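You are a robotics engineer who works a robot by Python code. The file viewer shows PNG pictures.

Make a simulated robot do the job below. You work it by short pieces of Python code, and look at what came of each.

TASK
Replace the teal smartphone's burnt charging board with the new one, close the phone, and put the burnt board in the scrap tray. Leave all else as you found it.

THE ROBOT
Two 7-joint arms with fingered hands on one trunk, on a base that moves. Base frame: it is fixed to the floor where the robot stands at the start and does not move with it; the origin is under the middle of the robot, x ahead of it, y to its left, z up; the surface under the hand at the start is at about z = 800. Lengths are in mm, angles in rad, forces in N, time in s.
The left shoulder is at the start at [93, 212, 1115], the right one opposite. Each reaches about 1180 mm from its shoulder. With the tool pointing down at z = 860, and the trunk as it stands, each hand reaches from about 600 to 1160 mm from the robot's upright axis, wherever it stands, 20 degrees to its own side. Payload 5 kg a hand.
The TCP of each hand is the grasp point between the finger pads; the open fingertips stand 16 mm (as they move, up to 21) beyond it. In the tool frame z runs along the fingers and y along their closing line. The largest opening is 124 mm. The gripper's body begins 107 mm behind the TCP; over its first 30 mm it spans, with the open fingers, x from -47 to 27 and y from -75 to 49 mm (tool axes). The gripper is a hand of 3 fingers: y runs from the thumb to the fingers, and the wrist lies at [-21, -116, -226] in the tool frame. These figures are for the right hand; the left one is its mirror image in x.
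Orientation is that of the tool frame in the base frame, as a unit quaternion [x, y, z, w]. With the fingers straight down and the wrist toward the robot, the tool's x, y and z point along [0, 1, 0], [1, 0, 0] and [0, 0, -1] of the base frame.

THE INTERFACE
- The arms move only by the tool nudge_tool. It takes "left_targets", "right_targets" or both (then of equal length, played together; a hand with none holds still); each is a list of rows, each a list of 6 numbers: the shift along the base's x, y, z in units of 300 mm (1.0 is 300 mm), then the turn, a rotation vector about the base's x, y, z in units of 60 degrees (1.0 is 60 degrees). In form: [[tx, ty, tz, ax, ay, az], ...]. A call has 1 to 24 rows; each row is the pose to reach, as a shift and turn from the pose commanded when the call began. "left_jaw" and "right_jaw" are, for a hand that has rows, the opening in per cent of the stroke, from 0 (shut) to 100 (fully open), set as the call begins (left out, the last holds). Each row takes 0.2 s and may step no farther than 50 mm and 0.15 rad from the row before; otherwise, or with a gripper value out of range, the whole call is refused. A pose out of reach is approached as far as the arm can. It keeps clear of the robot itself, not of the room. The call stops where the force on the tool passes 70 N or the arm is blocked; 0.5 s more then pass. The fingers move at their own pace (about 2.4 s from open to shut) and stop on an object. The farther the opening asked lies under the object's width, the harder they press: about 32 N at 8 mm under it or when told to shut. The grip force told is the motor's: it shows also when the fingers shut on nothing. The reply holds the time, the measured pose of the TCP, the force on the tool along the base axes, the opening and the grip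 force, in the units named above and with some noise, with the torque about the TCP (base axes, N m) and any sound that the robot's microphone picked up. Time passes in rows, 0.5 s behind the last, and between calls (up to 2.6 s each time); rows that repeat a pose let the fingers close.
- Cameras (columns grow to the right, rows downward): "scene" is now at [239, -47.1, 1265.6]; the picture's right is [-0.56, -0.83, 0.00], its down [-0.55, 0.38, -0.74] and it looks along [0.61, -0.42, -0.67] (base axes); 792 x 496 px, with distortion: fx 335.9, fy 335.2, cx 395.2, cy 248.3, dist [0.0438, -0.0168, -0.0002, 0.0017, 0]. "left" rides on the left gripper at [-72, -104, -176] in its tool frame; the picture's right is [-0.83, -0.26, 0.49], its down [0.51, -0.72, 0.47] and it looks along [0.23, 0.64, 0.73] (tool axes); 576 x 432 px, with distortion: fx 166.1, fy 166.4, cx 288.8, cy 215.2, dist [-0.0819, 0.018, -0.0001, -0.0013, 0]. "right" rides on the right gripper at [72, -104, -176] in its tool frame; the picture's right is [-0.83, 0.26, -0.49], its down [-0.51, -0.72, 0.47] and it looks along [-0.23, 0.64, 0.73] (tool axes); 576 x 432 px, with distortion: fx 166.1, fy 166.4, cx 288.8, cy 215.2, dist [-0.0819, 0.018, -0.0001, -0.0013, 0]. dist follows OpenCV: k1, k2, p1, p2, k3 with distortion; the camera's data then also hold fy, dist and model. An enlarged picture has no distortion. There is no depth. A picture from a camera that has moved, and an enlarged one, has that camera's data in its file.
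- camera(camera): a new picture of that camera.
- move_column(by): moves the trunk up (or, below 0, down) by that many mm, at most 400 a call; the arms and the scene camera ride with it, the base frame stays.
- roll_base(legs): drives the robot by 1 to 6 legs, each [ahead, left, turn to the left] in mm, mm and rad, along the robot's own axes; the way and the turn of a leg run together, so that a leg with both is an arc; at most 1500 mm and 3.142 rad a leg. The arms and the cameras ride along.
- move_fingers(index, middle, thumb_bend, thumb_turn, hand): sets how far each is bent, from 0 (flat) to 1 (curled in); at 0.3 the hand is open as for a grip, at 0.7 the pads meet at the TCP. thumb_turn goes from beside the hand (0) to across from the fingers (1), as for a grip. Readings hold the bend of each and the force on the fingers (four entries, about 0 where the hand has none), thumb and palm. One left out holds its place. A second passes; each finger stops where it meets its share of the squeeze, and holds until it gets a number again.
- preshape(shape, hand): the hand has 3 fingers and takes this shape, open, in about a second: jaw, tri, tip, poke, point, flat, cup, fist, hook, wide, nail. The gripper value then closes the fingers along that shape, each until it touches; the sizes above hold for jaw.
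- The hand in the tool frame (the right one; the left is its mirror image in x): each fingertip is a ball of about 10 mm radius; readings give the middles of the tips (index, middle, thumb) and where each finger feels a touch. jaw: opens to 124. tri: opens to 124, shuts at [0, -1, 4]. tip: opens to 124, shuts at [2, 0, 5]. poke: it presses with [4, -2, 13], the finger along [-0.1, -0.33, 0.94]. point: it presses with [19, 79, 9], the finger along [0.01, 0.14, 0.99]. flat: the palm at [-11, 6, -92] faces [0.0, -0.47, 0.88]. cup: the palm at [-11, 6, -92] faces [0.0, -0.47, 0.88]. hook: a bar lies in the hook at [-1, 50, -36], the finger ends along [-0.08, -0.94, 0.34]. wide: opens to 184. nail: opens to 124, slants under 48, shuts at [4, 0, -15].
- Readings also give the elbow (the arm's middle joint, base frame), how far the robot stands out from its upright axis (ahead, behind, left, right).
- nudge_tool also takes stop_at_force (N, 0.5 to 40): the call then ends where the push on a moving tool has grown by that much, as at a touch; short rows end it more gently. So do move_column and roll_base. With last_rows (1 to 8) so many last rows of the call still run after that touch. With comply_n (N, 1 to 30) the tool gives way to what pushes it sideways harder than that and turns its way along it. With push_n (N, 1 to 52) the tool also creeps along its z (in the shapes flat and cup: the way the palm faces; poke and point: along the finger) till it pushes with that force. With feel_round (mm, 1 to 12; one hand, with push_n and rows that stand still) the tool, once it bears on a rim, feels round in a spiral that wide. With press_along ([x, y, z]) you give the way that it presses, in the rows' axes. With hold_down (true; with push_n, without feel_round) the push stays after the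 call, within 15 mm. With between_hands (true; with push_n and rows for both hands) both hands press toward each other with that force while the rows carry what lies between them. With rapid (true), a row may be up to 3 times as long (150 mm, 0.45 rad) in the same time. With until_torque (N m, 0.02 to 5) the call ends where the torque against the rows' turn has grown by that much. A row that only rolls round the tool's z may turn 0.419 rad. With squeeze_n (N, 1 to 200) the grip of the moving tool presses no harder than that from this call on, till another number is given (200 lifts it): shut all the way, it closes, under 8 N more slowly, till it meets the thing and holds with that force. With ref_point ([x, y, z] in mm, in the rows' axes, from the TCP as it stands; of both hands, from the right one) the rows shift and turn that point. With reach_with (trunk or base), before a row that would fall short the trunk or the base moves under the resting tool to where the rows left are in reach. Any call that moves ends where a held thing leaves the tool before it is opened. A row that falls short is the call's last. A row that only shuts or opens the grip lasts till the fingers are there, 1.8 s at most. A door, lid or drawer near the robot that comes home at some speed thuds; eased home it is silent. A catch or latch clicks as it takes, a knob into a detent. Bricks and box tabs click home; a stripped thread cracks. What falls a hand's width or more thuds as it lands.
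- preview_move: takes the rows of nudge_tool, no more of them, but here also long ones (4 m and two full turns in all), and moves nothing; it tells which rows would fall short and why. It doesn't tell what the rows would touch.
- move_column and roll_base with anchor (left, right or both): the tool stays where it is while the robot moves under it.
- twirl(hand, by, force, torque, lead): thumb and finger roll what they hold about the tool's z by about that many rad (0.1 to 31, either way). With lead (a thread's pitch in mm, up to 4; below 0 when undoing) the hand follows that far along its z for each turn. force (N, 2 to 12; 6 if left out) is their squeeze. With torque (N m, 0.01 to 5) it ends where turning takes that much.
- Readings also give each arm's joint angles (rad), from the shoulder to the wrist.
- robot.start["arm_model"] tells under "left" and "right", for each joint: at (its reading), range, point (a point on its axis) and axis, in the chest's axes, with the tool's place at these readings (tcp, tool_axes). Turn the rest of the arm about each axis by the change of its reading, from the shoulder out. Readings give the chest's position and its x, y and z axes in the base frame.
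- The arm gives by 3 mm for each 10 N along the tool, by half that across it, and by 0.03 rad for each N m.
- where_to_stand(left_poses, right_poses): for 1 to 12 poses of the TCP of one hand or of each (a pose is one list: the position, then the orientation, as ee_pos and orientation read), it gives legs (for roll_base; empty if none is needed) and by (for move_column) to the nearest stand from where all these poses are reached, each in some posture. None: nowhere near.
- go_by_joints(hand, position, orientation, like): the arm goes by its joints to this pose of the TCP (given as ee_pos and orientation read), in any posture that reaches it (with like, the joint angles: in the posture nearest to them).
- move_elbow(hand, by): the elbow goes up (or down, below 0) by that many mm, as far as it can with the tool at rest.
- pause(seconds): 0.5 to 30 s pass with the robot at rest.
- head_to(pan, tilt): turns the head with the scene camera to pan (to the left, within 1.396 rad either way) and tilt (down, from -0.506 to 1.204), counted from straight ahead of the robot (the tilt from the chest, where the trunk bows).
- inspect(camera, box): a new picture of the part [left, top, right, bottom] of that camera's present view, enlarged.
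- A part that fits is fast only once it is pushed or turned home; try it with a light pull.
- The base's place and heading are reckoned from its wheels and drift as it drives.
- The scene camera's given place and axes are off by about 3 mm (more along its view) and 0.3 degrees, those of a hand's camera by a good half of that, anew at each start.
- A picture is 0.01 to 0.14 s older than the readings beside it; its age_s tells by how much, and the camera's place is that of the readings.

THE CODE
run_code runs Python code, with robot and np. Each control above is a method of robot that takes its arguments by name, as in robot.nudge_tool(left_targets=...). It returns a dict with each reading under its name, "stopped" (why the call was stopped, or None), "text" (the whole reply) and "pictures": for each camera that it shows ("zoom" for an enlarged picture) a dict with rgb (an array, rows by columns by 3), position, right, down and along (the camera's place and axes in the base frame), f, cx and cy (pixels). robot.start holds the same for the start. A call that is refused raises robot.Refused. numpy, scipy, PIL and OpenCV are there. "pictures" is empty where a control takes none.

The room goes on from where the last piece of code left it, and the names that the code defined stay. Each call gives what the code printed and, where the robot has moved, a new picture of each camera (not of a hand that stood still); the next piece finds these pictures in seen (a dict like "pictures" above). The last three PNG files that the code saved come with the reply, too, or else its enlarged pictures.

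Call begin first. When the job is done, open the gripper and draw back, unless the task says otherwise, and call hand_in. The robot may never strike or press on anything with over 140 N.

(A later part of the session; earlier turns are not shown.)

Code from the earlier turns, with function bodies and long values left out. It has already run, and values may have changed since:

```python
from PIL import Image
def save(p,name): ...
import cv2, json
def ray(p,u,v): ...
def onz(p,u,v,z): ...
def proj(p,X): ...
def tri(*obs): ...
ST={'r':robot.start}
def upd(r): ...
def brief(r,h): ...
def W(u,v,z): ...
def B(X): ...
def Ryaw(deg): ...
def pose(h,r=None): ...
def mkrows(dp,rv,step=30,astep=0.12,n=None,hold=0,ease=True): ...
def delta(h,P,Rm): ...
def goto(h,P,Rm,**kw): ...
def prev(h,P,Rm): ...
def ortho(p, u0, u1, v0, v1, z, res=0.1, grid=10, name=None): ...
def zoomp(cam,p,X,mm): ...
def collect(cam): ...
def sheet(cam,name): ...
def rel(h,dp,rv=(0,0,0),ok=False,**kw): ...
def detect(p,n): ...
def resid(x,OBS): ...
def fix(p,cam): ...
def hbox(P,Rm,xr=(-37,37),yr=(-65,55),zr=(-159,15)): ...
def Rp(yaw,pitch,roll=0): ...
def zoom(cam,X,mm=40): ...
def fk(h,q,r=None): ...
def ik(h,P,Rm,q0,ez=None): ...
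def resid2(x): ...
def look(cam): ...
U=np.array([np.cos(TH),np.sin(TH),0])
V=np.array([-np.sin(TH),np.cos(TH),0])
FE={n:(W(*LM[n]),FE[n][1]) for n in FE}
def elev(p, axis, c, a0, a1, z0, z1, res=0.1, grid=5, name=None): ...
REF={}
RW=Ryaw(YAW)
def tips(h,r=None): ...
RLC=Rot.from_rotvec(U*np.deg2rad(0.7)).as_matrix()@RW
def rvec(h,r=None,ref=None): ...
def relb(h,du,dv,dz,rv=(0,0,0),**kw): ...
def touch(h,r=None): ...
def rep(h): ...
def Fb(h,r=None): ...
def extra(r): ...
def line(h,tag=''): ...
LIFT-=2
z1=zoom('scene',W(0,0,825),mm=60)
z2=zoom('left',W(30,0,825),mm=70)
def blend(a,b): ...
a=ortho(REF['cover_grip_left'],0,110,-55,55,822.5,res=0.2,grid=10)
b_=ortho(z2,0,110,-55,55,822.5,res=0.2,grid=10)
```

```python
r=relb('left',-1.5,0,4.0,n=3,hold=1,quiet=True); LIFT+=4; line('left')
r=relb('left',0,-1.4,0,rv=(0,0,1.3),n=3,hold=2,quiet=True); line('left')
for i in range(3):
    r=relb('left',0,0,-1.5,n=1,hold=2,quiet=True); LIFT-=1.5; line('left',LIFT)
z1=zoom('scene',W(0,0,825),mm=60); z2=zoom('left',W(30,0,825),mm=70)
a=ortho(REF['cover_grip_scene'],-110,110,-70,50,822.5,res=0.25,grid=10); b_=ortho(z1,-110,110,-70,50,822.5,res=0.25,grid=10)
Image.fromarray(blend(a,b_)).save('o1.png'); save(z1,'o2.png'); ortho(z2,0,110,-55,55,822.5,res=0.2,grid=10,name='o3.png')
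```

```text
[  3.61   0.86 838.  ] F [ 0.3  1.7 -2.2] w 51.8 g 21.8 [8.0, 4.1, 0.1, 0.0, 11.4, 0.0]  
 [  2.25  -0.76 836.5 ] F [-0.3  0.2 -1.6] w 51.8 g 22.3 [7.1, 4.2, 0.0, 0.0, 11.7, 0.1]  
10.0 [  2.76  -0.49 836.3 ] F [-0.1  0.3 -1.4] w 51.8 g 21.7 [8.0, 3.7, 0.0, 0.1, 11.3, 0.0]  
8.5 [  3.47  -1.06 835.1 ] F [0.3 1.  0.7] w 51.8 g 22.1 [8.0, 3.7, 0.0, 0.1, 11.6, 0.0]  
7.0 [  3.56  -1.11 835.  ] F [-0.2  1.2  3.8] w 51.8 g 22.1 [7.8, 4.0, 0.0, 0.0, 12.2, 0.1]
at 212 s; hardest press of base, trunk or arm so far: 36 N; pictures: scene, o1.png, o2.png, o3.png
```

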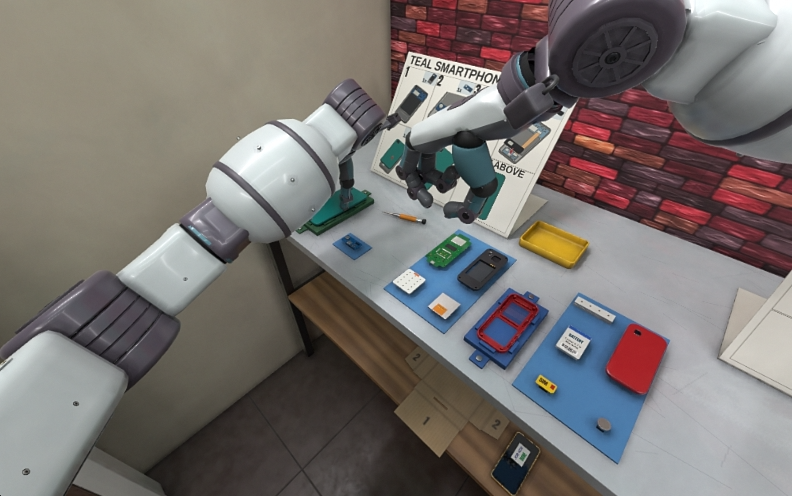

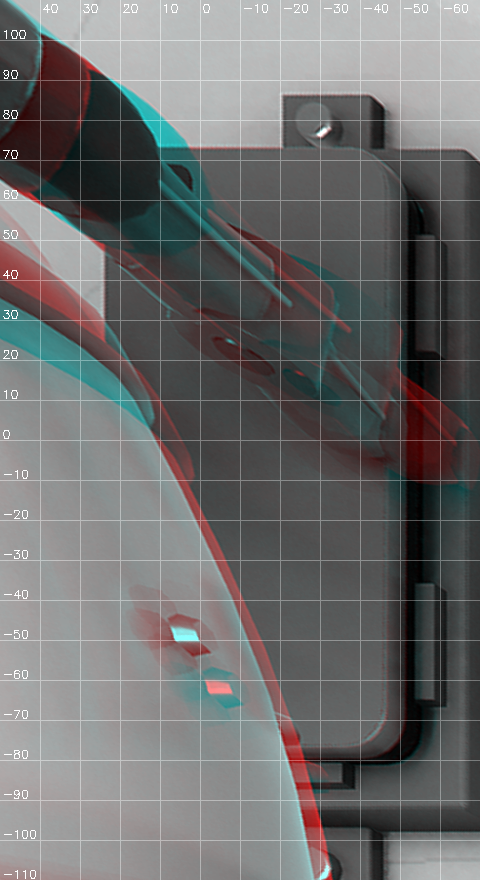

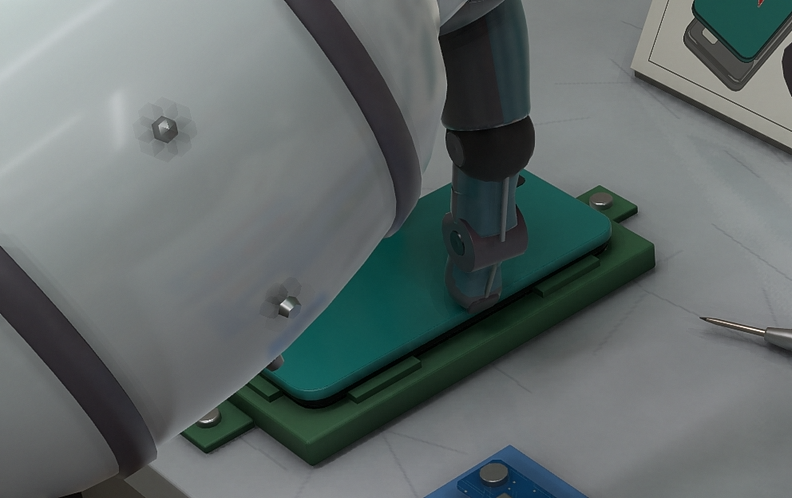

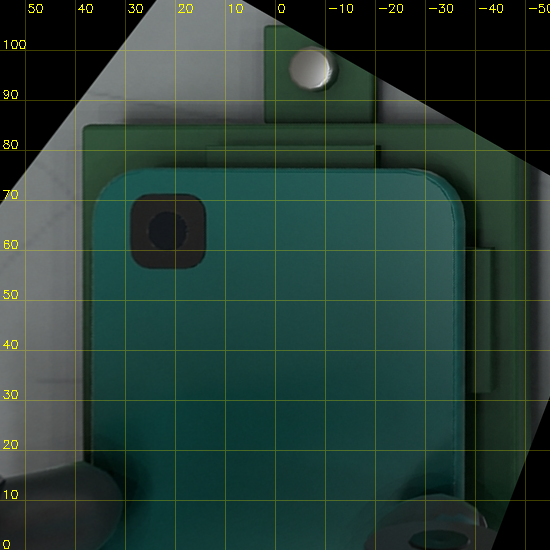

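```python
r=relb('left',0,0,2.0,n=1,hold=1,quiet=True); line('left')
r=relb('left',0,0,0,n=5,jaw=70,quiet=True); line('left')
r=relb('left',0,0,25,n=3,hold=1,quiet=True); line('left')
z1=zoom('left',W(64,21,822),mm=15)
pl=robot.camera(camera='left')['pictures']['left']
z2=robot.inspect(camera='left',box=[400,90,510,200])
z3=robot.inspect(camera='left',box=[470,20,576,130])
```

```text
[  3.56  -1.11 835.1 ] F [-0.8  0.8  0.9] w 51.8 g 21.9 [7.6, 3.8, 0.1, 0.0, 11.9, 0.0]  
 [  3.47  -1.06 835.  ] F [-0.1  0.1  0.2] w 85.9 g 0.1 [0.0, 0.0, 0.0, 0.0, 0.0, 0.1]  
 [  3.25  -2.92 861.9 ] F [-0.1  0.3 -0.8] w 85.9 g 0.0 [0.1, 0.0, 0.0, 0.0, 0.0, 0.0]
at 216 s; hardest press of base, trunk or arm so far: 36 N; pictures: scene, left, 327_zoom.png, 329_zoom.png, 330_zoom.png
```

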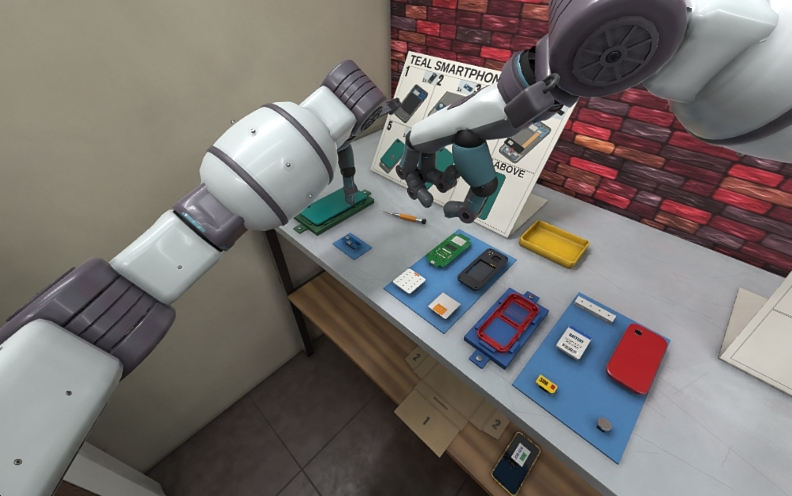

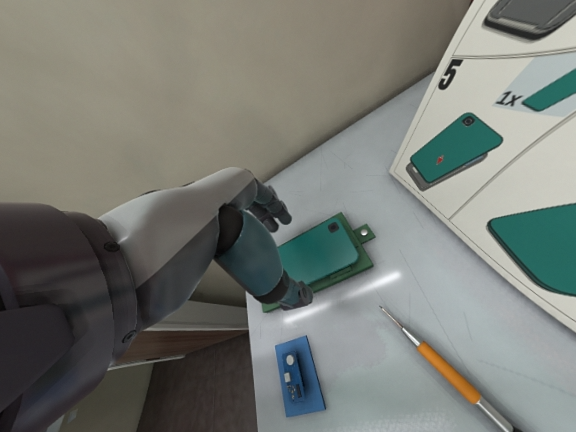

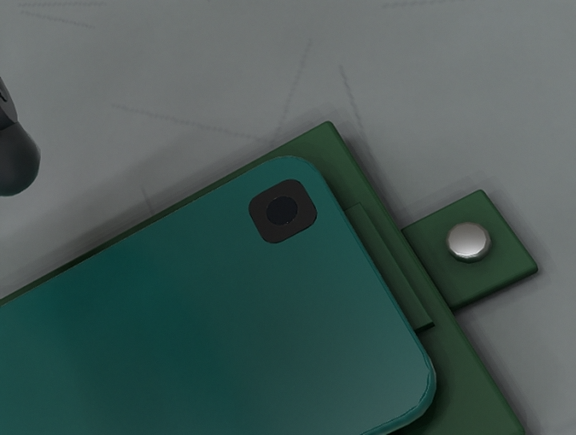

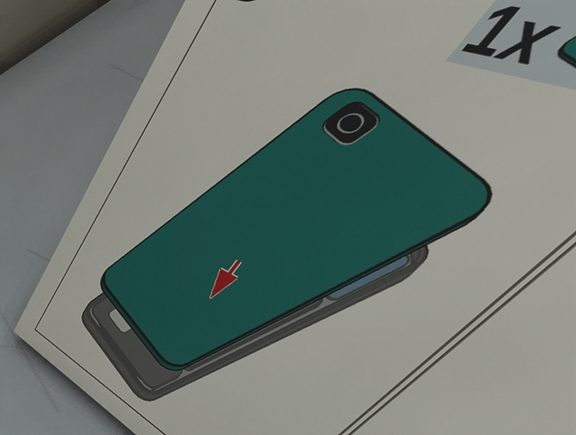

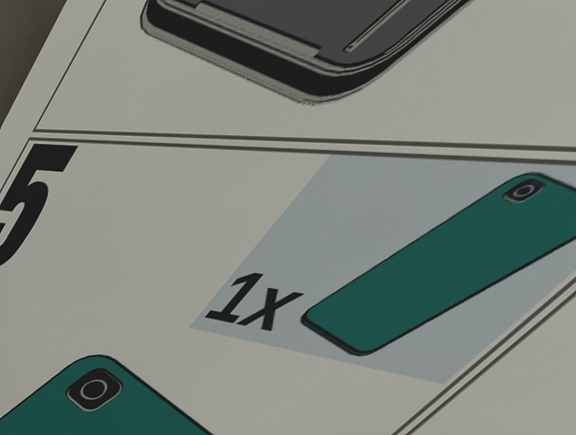

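```python
BASEKEYS=set(ST['r'].keys())|{'left_mean force','right_mean force','left_touch','right_touch'}
print([k for k in ST['r'].keys() if k not in robot.start])
def extra(r): return [f'{k}: {r[k]}' for k in r if k not in BASEKEYS and 'stops so far' not in k]+[l for l in r['text'].split('\n') if l.split(':')[0] not in r and l.strip() and 'joints allow' not in l]
r=goto('left',W(90,70,865),RW,step=20)
za=zoom('left',W(75,0,818),mm=45); save(za,'o1.png')
r=goto('left',W(70,60,960),Ryaw(-10),step=20)
pl=robot.camera(camera='left')['pictures']['left']
zb_=zoom('left',W(262,20,990),mm=80); save(zb_,'o2.png')
zc_=zoom('left',W(262,-75,990),mm=70); save(zc_,'o3.png')
```

```text
["left joints allow a turn about the tool's z of", 'hardest press of base, trunk or arm so far', 'stops so far']
t=217.3 stop=None left pos=[ 916.2 -142.3  862.5] q=[0.482, 0.876, 0.004, -0.006] F=[-0.4 -0.8  0.3] T=[-0.02 -0.01 -0.01] w=85.9 g=0.0 ff=[0.0, 0.1, 0.1, 0.0, 0.0, 0.1]
   bench [ 92.49  71.67 862.5 ] elbow [-340.37 -195.07 1035.6 ]
t=219.1 stop=None left pos=[ 893.6 -126.4  962.3] q=[0.768, 0.641, -0.002, 0.002] F=[ 0.  -0.3 -0.3] T=[ 0.02 -0.02  0.  ] w=85.9 g=0.0 ff=[0.0, 0.0, 0.1, 0.0, 0.0, 0.0]
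   bench [ 67.02  60.97 962.3 ] elbow [-432.78 -131.24 1056.8 ]
at 219 s; hardest press of base, trunk or arm so far: 36 N; pictures: scene, left, o1.png, o2.png, o3.png
```

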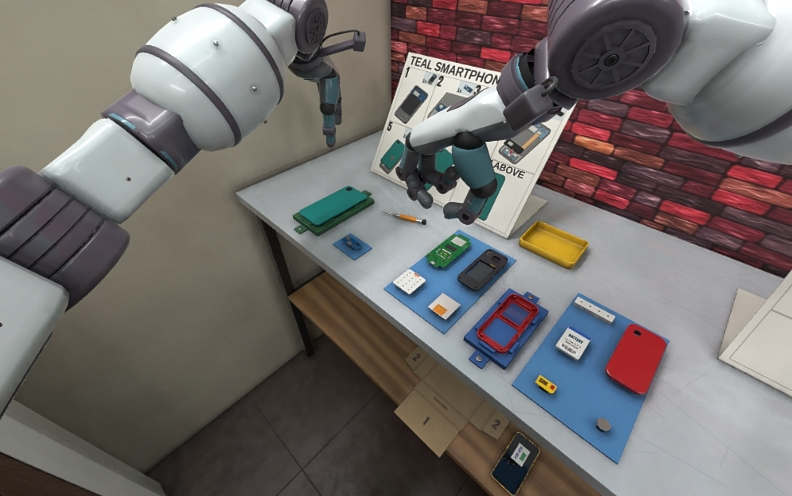

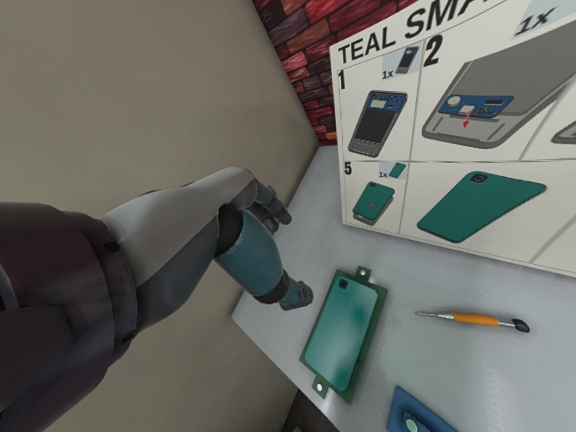

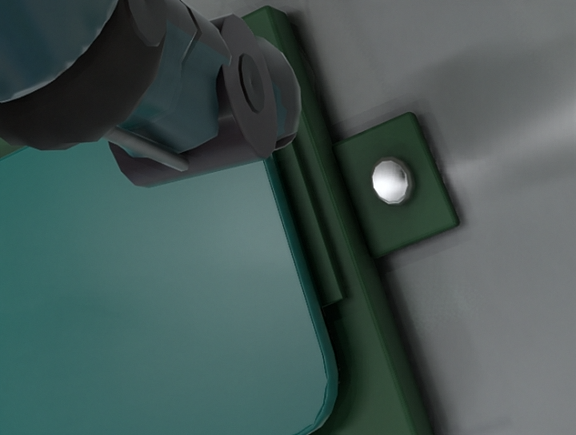

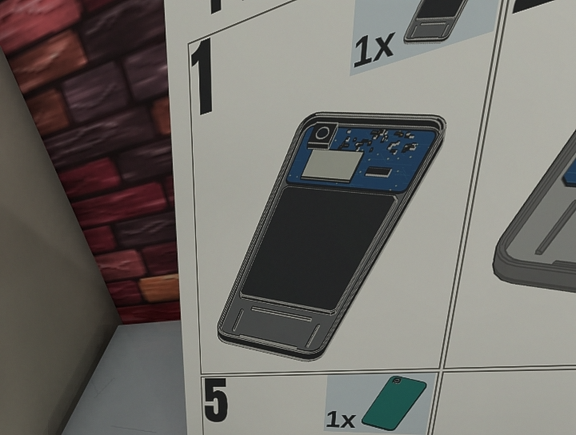

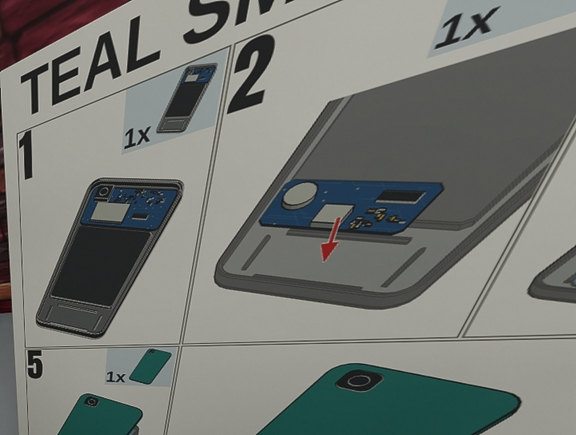

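```python
r=goto('left',W(0,0,890),RLC,step=20,jaw=35)
r=relb('left',0,0,-40,n=4,hold=2,quiet=True); line('left')
r=relb('left',0,0,-18,n=18,stop_at_force=3,quiet=True); line('left'); print(r.get('left_touch'))
for i in range(5):
    r=relb('left',0,0,-1.5,n=1,hold=2,quiet=True); line('left',i)
print(r.get('left_touch'),r['left_fingertips'])
r=relb('left',0,0,20,n=4,hold=1,quiet=True); line('left')
```

```text
t=220.8 stop=None left pos=[ 806.2 -103.3  886.7] q=[0.481, 0.877, 0.002, 0.006] F=[ 0.5 -0.5  0.2] T=[ 0.01 -0.01  0.  ] w=44.7 g=0.1 ff=[0.0, 0.0, 0.1, 0.0, 0.0, 0.0]
   bench [  1.03  -0.82 886.7 ] elbow [-451.3  -135.56  998.2 ]
 [ -0.76  -1.59 848.4 ] F [ 0.3 -0.2 -0.3] w 44.5 g 0.0 [0.0, 0.0, 0.0, 0.1, 0.1, 0.1]  
 [ -0.38  -1.   838.4 ] F [-0.3  0.9  2. ] w 42.4 g 0.0 [1.9, 0.0, 0.0, 0.0, 0.0, 0.0] ["stopped in row 14 (left hand): the force on the tool changed by as much as was asked; the commanded pose now lies on the row's line, as far along as the tool got"] stopped in row 14 (left hand): the force on the tool changed by as much as was asked; the commanded pose now lies on the row's line, as far along as the tool got
[[-12.9, 33.2, 17.8], None, None]
0 [  0.04  -0.32 836.6 ] F [-0.9  0.4  2.6] w 44.5 g 0.0 [2.0, 0.4, 0.0, 0.0, 0.6, 0.1]  
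1 [  0.62  -1.28 837.2 ] F [ 0.8 -0.   5.5] w 43.4 g 0.2 [5.8, 0.1, 0.0, 0.0, 0.1, 0.0]  
2 [  0.24  -1.51 837.  ] F [-1.2 -0.1  8.6] w 43.1 g 0.1 [7.7, 0.0, 0.0, 0.0, 1.1, 0.0]  
3 [ -0.62  -0.62 836.4 ] F [-1.  -0.3  9.6] w 44.3 g 0.0 [7.6, 1.3, 0.1, 0.1, 0.7, 0.1]  
4 [ -0.49  -0.22 836.3 ] F [-1.2 -0.5 11.5] w 43.3 g 0.2 [5.0, 6.0, 0.1, 0.0, 1.7, 0.0]  
[[-13.8, 31.9, 15.7], [13.1, 27.5, 16.3], [5.2, -35.2, 14.9]] [[-8.2, 31.5, 5.2], [15.3, 31.0, 4.9], [0.2, -33.1, 3.9]]
 [  0.14  -0.73 851.  ] F [ 0.6  0.8 -0.1] w 44.8 g 0.1 [0.1, 0.0, 0.0, 0.0, 0.0, 0.0]
at 231 s; hardest press of base, trunk or arm so far: 36 N; pictures: scene, left
```

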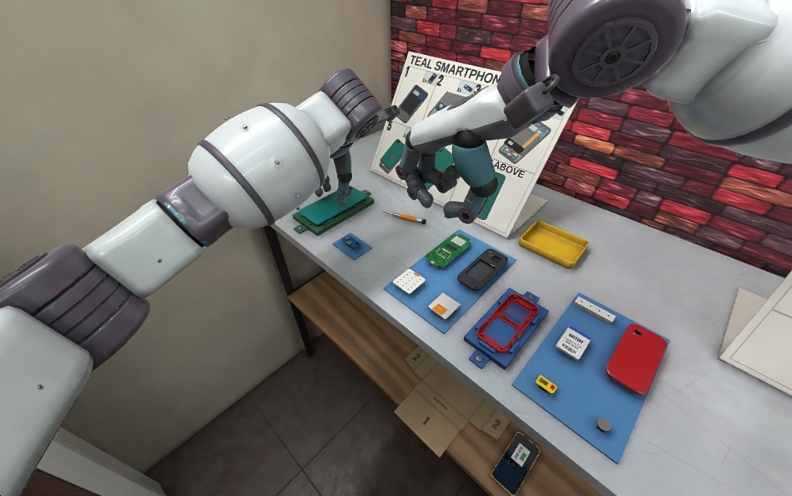

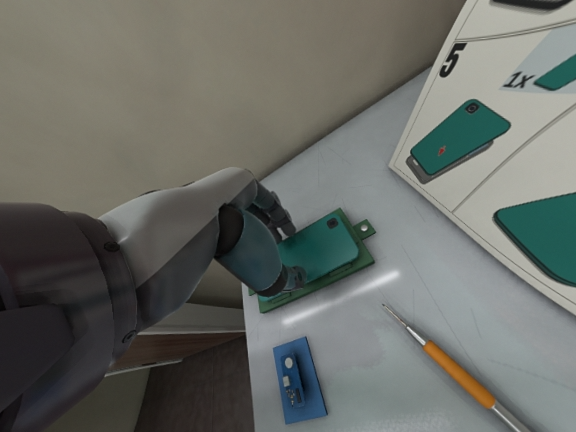

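```python
def line(h,tag=''):
    r=ST['r']; ex=[e for e in extra(r) if not e.startswith('stopped in')]
    print(tag,B(r[h+'_ee_pos']).round(1),'F',Fb(h).round(1),'w',r[h+'_gripper_width'],'g',r[h+'_grasp_force'],[r[h+'_finger forces'][i] for i in (0,1,4)],ex or '',(r['stopped'] or '')[:90])
r=relb('left',1,0.5,0,n=3,jaw=62,quiet=True)
r=relb('left',0,0,-19.0,n=6,hold=2,quiet=True); line('left')
r=relb('left',0,0,0,n=10,jaw=25,squeeze_n=30,quiet=True); line('left'); print(r.get('left_touch'),r['left_fingertips'])
z1=zoom('scene',W(0,0,825),mm=60); z2=zoom('left',W(30,0,825),mm=70)
```

```text
[  1.7  -0.3 830.3] F [ 0.2  0.2 -0. ] w 73.8 g 0.1 [0.0, 0.0, 0.0]  
 [  1.3  -1.6 830.9] F [ 0.1 -0.   1.6] w 65.7 g 5.0 [2.5, 1.7, 4.1]  
[[-8.4, 37.6, 9.7], [16.1, 36.6, 10.0], [0.6, -35.6, 8.8]] [[-8.9, 43.1, 5.4], [16.0, 44.1, 4.8], [0.2, -43.1, 4.2]]
at 237 s; hardest press of base, trunk or arm so far: 36 N; pictures: scene, left, 356_zoom.png, 358_zoom.png
```

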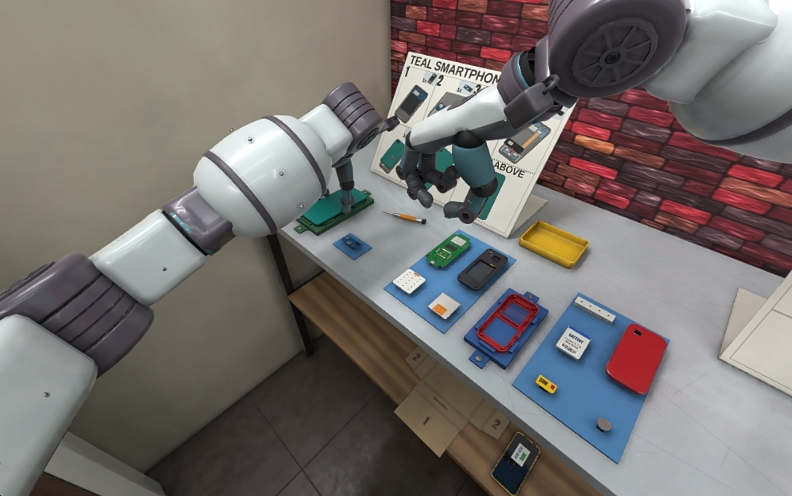

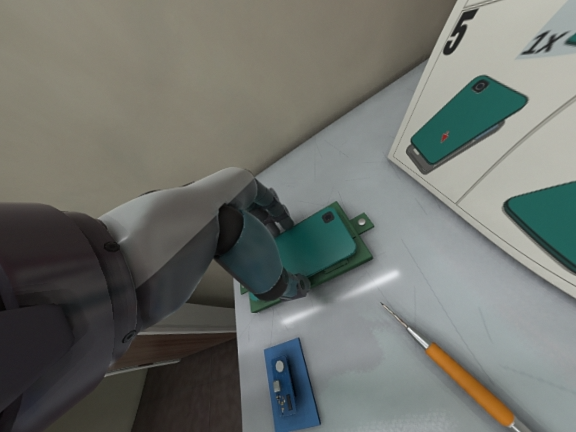

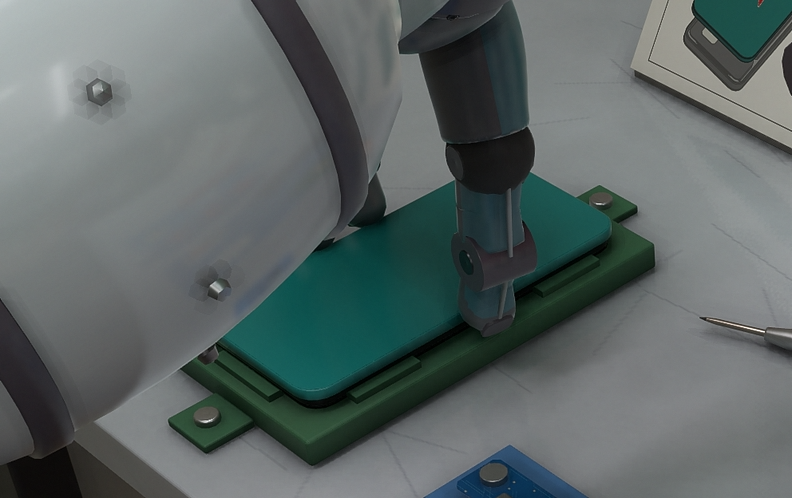

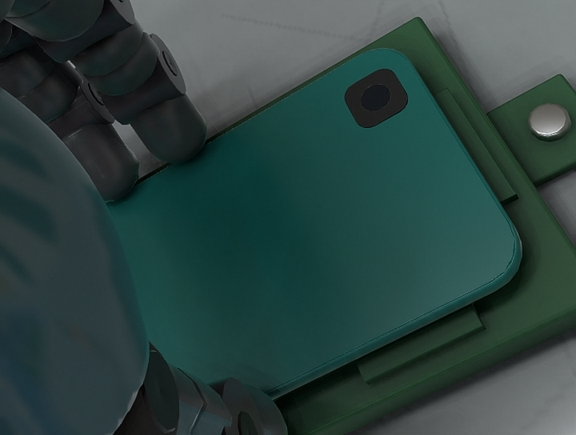

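```python
r=relb('left',0,0,0,n=3,jaw=56,quiet=True); line('left')
r=relb('left',0,0,3.5,n=2,hold=2,quiet=True); line('left')
r=relb('left',0,0,0,n=10,jaw=25,squeeze_n=30,quiet=True); line('left'); print(r.get('left_touch'),r['left_fingertips'])
```

```text
[  0.7   0.2 831.2] F [0.2 0.1 1.9] w 69.5 g 0.1 [0.3, 0.1, 0.3]  
 [  1.    0.  834.8] F [0.1 0.  0.2] w 69.6 g 0.1 [0.0, 0.0, 0.0]  
 [  1.2   0.8 836.3] F [0.6 2.6 2.2] w 45.7 g 29.8 [15.8, 9.9, 22.8]  
[[-13.4, 34.5, 15.7], [21.2, 36.0, 15.8], [7.9, -38.5, 15.4]] [[-9.0, 34.4, 5.2], [16.1, 37.7, 6.2], [-0.5, -35.1, 3.8]]
at 241 s; hardest press of base, trunk or arm so far: 36 N; pictures: scene, left
```

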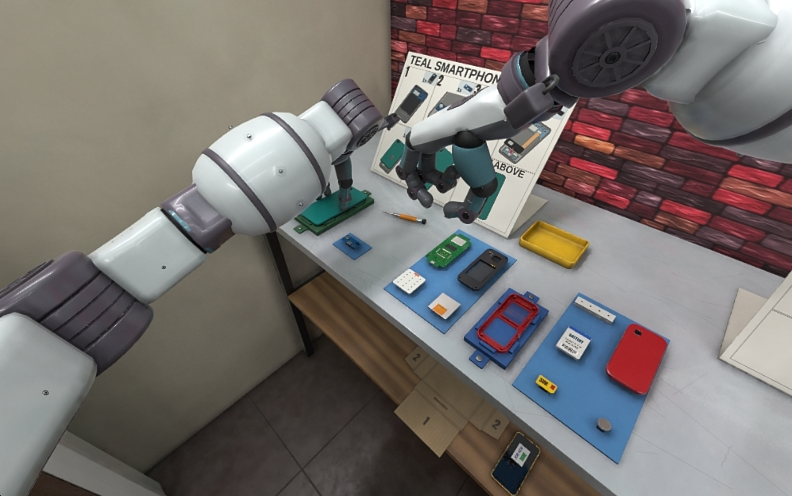

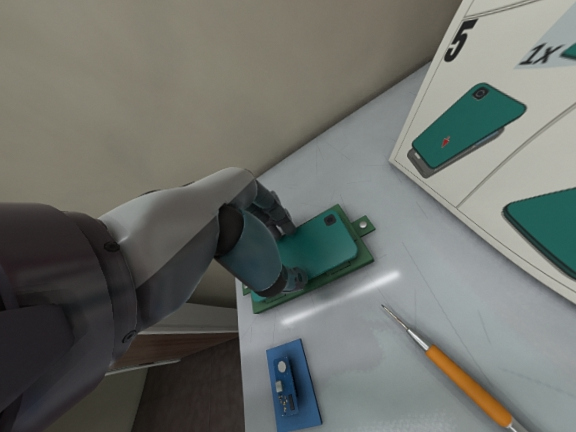

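```python
SIDE=0
for i in range(8):
    r=relb('left',0,-1,0,n=1,hold=2,quiet=True); SIDE-=1; line('left',SIDE); print('    ',r.get('left_touch'),r['left_ft_torque'])
    if Fb('left')[1]>10: break
z1=zoom('scene',W(0,0,825),mm=60); z2=zoom('left',W(30,0,825),mm=70)
```

```text
-1 [  1.2   0.5 836.3] F [1.4 6.5 3.5] w 45.7 g 30.1 [17.5, 11.6, 22.8]  
     [[-13.8, 36.0, 15.9], [21.6, 36.2, 16.0], [7.9, -36.8, 15.8]] [0.04, -0.07, 0.06]
-2 [  1.1   0.4 836.3] F [2.1 7.  3.8] w 45.7 g 29.9 [17.7, 11.9, 22.6]  
     [[-14.2, 35.9, 16.2], [21.3, 35.6, 15.6], [7.8, -36.6, 15.1]] [0.02, -0.11, 0.04]
-3 [  2.3   0.3 837.1] F [0.9 8.  3.3] w 45.4 g 29.8 [18.1, 12.3, 22.6]  
     [[-13.9, 35.4, 16.7], [21.1, 35.9, 16.4], [8.5, -37.0, 15.2]] [0.03, -0.11, 0.06]
-4 [  2.2  -0.3 837.1] F [2.4 9.6 3.3] w 45.5 g 29.6 [18.9, 12.6, 22.1]  
     [[-13.6, 35.9, 16.1], [21.3, 37.3, 16.5], [8.1, -35.8, 14.6]] [0.08, -0.16, 0.04]
-5 [  0.8  -0.9 836.5] F [ 3.2 11.   3.2] w 45.5 g 30.2 [19.3, 12.8, 22.1]  
     [[-13.5, 36.9, 15.5], [20.7, 37.5, 16.1], [8.4, -36.6, 14.9]] [0.06, -0.17, 0.07]
at 244 s; hardest press of base, trunk or arm so far: 36 N; pictures: scene, 370_zoom.png, 372_zoom.png
```

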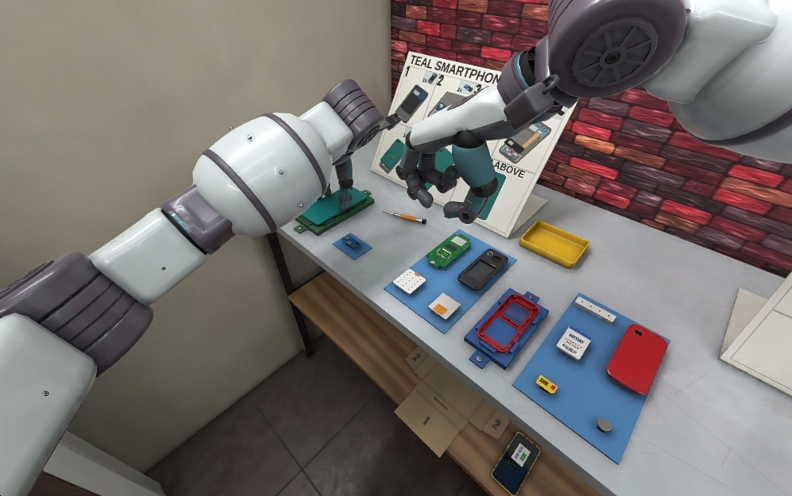

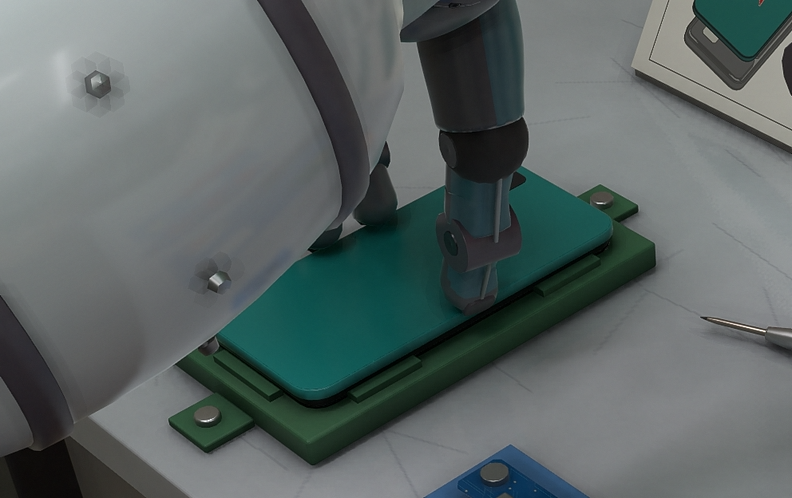

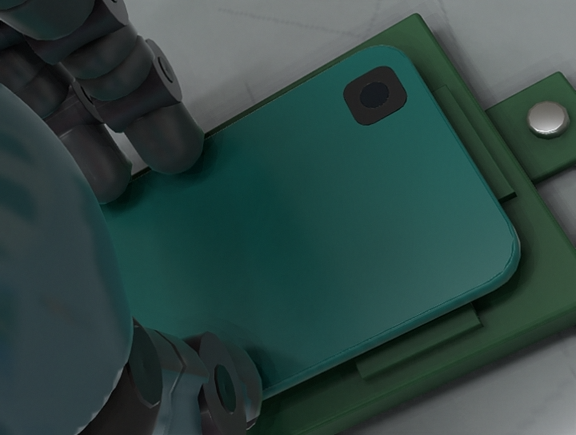

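```python
LIFT=0; ROLL=0
def tq(h):
    t=np.array(ST['r'][h+'_ft_torque']); return np.round([t@U,t@V,t[2]],2)
for i in range(8):
    r=relb('left',0,0,1.0,rv=(-0.3,0,0),n=1,hold=2,quiet=True,ok=True); LIFT+=1; ROLL-=0.3; line('left',LIFT); print('    ',r.get('left_touch'),tq('left'),rvec('left'))
    if Fb('left')[1]<5 or r['stopped'] or extra(r) or r['left_ee_pos'][2]>839.3: break
z1=zoom('scene',W(0,0,825),mm=60); z2=zoom('left',W(30,0,825),mm=70)
```

```text
1 [  0.1  -1.  837.2] F [2.4 9.9 2.3] w 45.6 g 30.0 [18.8, 12.3, 21.7] ['heard: pop'] 
     [[-12.7, 37.0, 15.4], [21.3, 37.9, 17.3], [8.3, -36.1, 15.4]] [0.18 0.01 0.14] [ 0.93 -0.27  0.43]
at 245 s; hardest press of base, trunk or arm so far: 36 N; pictures: scene, 376_zoom.png, 378_zoom.png
```

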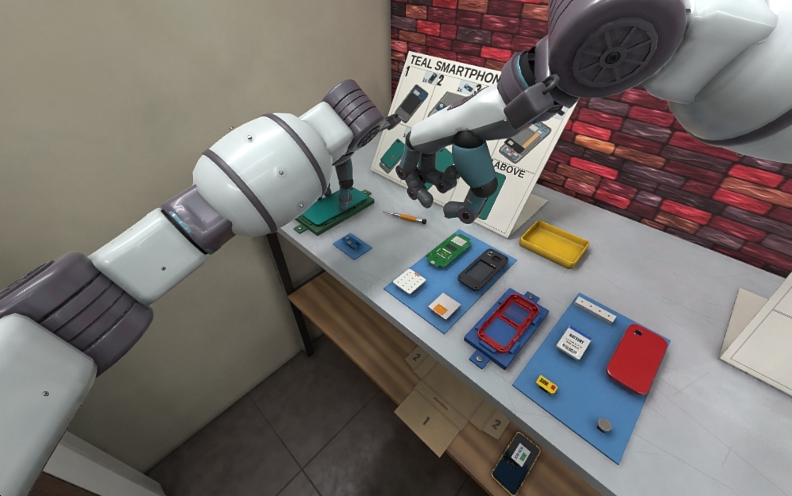

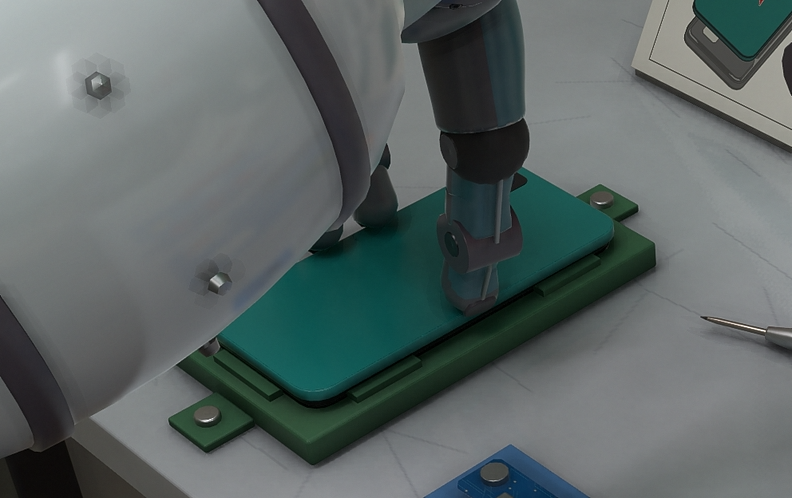

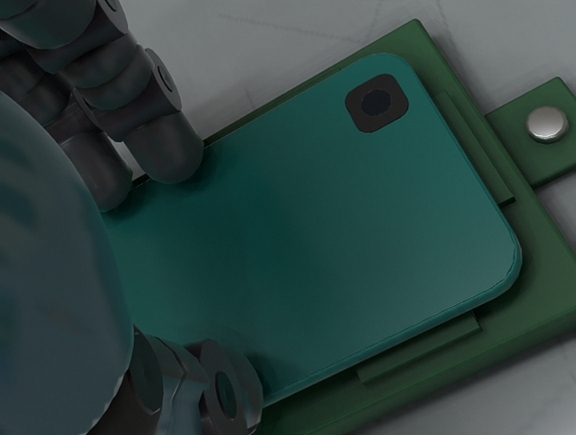

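```python
for i in range(7):
    r=relb('left',-0.15,1,0,n=1,hold=2,quiet=True); SIDE+=1; line('left',SIDE)
    if Fb('left')[1]<1.5: break
for i in range(6):
    r=relb('left',0,0,1.5,n=1,hold=2,quiet=True,ok=True); LIFT+=1.5; line('left',LIFT); print('    ',r.get('left_touch'),tq('left'),rvec('left'))
    if r['stopped'] or extra(r): break
z1=zoom('scene',W(0,0,825),mm=60); z2=zoom('left',W(30,0,825),mm=70)
```

```text
-4 [  0.2  -0.6 837.2] F [1.  6.6 1.6] w 45.5 g 30.0 [17.2, 11.1, 22.8]  
-3 [ -0.1  -0.6 837.2] F [1.4 5.5 1.6] w 45.5 g 30.2 [17.2, 10.9, 23.0]  
-2 [  0.9  -0.5 836.5] F [1.5 3.5 0.7] w 44.9 g 29.7 [15.7, 10.1, 24.1]  
-1 [  0.8  -0.1 836.5] F [0.6 1.5 1.1] w 44.2 g 30.7 [15.6, 10.0, 24.8]  
0 [  0.8   0.1 836.5] F [0.4 1.3 2.3] w 44.2 g 29.9 [15.6, 10.0, 24.9]  
2.5 [  0.1   0.2 836.7] F [ 0.2  0.8 -1. ] w 44.1 g 29.6 [15.5, 10.0, 24.9]  
     [[-13.6, 36.1, 15.7], [21.3, 35.7, 16.1], [8.6, -37.3, 14.2]] [0.01 0.02 0.12] [ 0.52 -0.23  0.43]
4.0 [  0.9   0.7 839.2] F [ 0.3  1.1 -0.7] w 44.0 g 30.3 [15.4, 9.9, 25.0]  
     [[-12.0, 35.3, 16.3], [20.8, 35.9, 16.3], [8.6, -36.9, 15.2]] [-0.01  0.02  0.08] [ 0.52 -0.23  0.28]
5.5 [  2.   -0.5 839.8] F [-0.1  1.3 -0.6] w 43.9 g 30.1 [15.6, 10.2, 25.0]  
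     [[-12.5, 36.5, 16.6], [21.0, 35.2, 16.8], [8.2, -37.0, 14.3]] [ 0.02 -0.01  0.08] [ 0.52 -0.23  0.28]
7.0 [  0.2  -0.4 841.6] F [-0.1 -0.3 -0.2] w 43.8 g 29.8 [15.3, 10.0, 25.6]  
     [[-9.9, 36.1, 16.0], [21.4, 36.2, 16.4], [8.6, -37.2, 15.1]] [0.02 0.03 0.  ] [ 0.52 -0.23  0.28]
8.5 [  0.7   0.9 842.9] F [-0.  -0.  -0.4] w 43.8 g 29.6 [15.2, 9.9, 25.5]  
     [[-9.7, 35.4, 15.4], [20.8, 35.6, 16.0], [9.3, -37.1, 15.1]] [0.01 0.01 0.  ] [ 0.52 -0.23  0.28]
10.0 [  0.8   0.6 844.5] F [ 0.4  0.4 -0.1] w 43.8 g 30.0 [15.2, 10.0, 25.6]  
     [[-10.7, 35.2, 15.7], [20.2, 35.5, 15.7], [9.3, -36.9, 15.0]] [ 0.03 -0.02  0.01] [ 0.52 -0.23  0.28]
at 253 s; hardest press of base, trunk or arm so far: 36 N; pictures: scene, left, 392_zoom.png, 394_zoom.png
```

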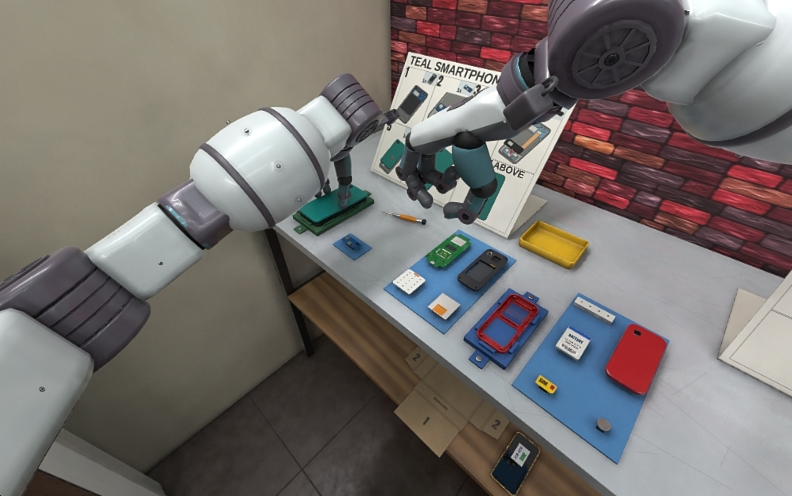

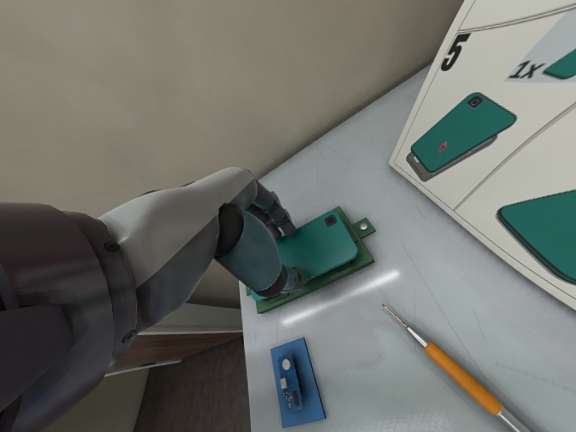

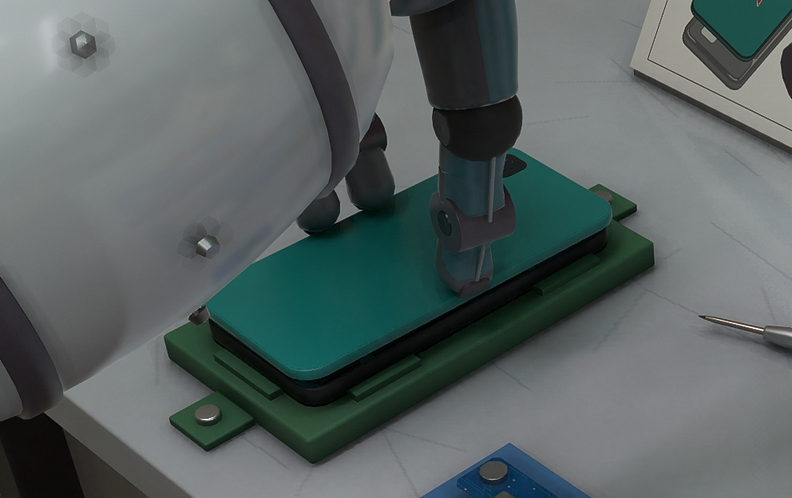

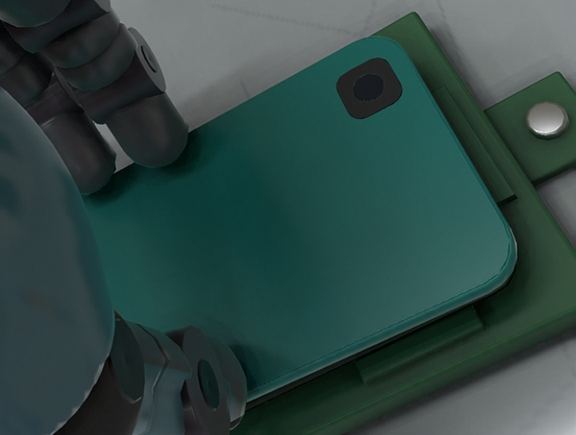

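```python
REF['cover_up8_left']=z2; REF['cover_up8_scene']=z1; COVER_POSE=pose('left'); COVER_Q=ST['r']['left_joint angles']
r=relb('left',0,0,25,n=4,quiet=True); line('left')
r=relb('left',0,125,0,n=8,hold=1,quiet=True); line('left'); print(B(r['left_elbow']))
r=relb('left',0,0,-40,n=5,hold=1,quiet=True); line('left')
zi=zoom('left',W(0,0,818),mm=110); 
r=relb('left',0,0,-14,n=14,stop_at_force=2.0,quiet=True); line('left')
z1=zoom('scene',W(0,60,810),mm=60)
```

```text
[  0.6  -0.1 868.8] F [-0.8  0.5  0.5] w 43.8 g 30.3 [15.1, 10.0, 25.6]  
 [  2.2 123.9 868.7] F [ 0.1 -1.4 -1.1] w 43.9 g 29.3 [15.2, 10.0, 25.6]  
[-436.31 -138.   1023.1 ]
 [  0.3 123.3 828.6] F [0.2 1.1 0.1] w 43.9 g 30.0 [15.2, 10.0, 25.5]  
 [ -0.1 124.8 820.4] F [0.8 0.3 1. ] w 43.9 g 29.4 [15.6, 10.1, 25.9]  stopped in row 13 (left hand): the force on the tool changed by as much as was asked; the
at 261 s; hardest press of base, trunk or arm so far: 36 N; pictures: scene, left, 400_zoom.png, 403_zoom.png
```

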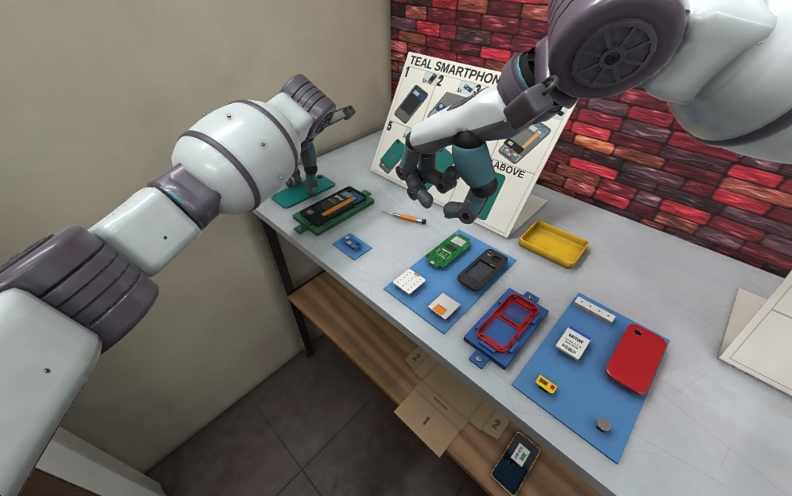

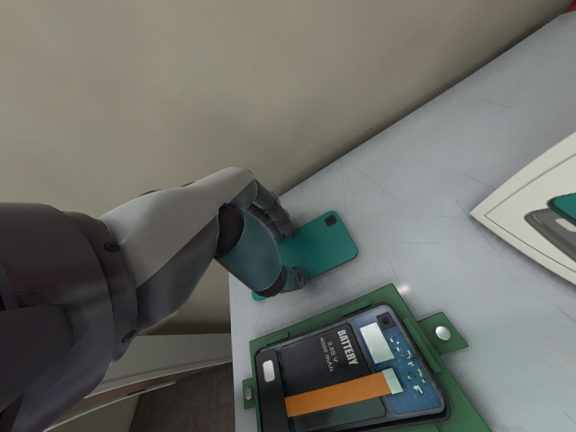

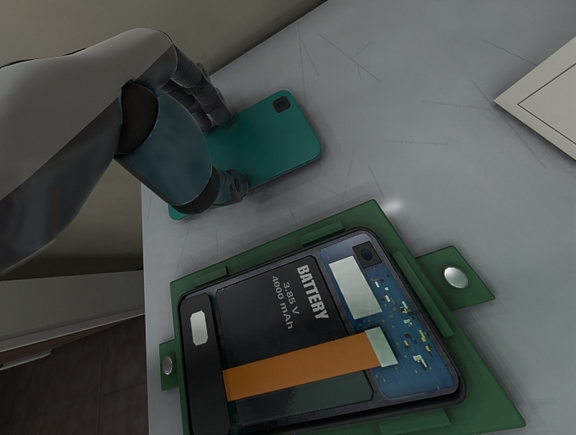

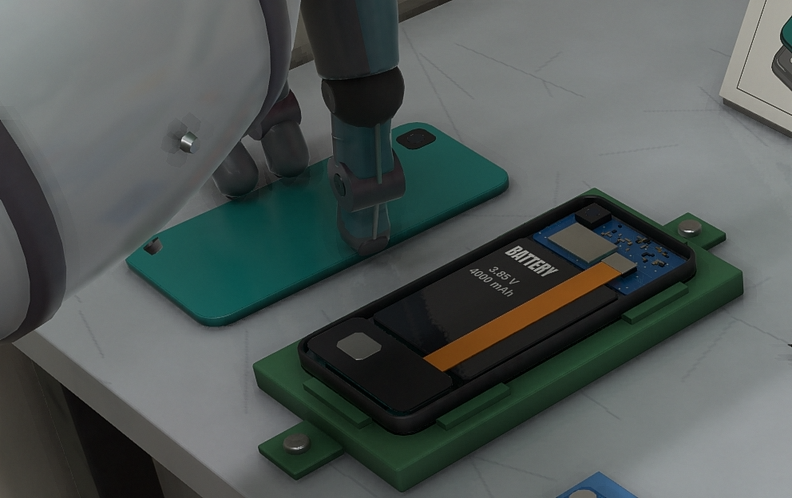

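```python
REF['cover_down_left']=zoom('left',W(30,125,806),mm=70); COVER_DOWN=pose('left')
r=relb('left',0,0,0,n=6,jaw=64,quiet=True); line('left')
r=relb('left',0,0,30,n=4,quiet=True); line('left')
FE.pop('cam'); names=list(FE)
VIEWS=[]
def survey(cam,targets):
    p=robot.camera(camera=cam)['pictures'][cam]; d={'cam':cam}
    for n,(X,mm) in list(FE.items())+list(targets.items()): d[n]=fix(zoomp(cam,p,X,mm),cam)
    VIEWS.append(d); return d
TG=dict(low=(W(-55,0,818),45),top=(W(50,0,818),45))
r=goto('left',W(-20,120,845),Ryaw(-5),jaw=30,step=15,hold=2); d=survey('left',TG); print(B(d['low']['position']))
ortho(d['low'],-105,-15,-50,50,819,res=0.1,grid=5,name='o1.png'); ortho(d['top'],5,105,-50,50,819,res=0.1,grid=5,name='o2.png'); save(d['low'],'o3.png')
```

```text
[ -0.1 124.9 820.3] F [-0.2 -0.   0.1] w 80.9 g 0.1 [0.0, 0.0, 0.0]  
 [  0.3 123.1 850. ] F [-0.2 -0.1  0.1] w 80.9 g 0.1 [0.1, 0.0, 0.0]  
t=265.8 stop=None left pos=[899.9 -20.5 845. ] q=[0.739, 0.674, -0.001, 0.001] F=[-0.2 -0.1  0.3] T=[0.   0.03 0.03] w=36.1 g=0.0 ff=[0.0, 0.1, 0.0, 0.0, 0.0, 0.1]
   bench [-19.37 122.55 845.  ] elbow [-515.35 -114.42  990.7 ]
[ -25.27   -2.4  1021.96]
at 266 s; hardest press of base, trunk or arm so far: 36 N; pictures: scene, left, o1.png, o2.png, o3.png
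```

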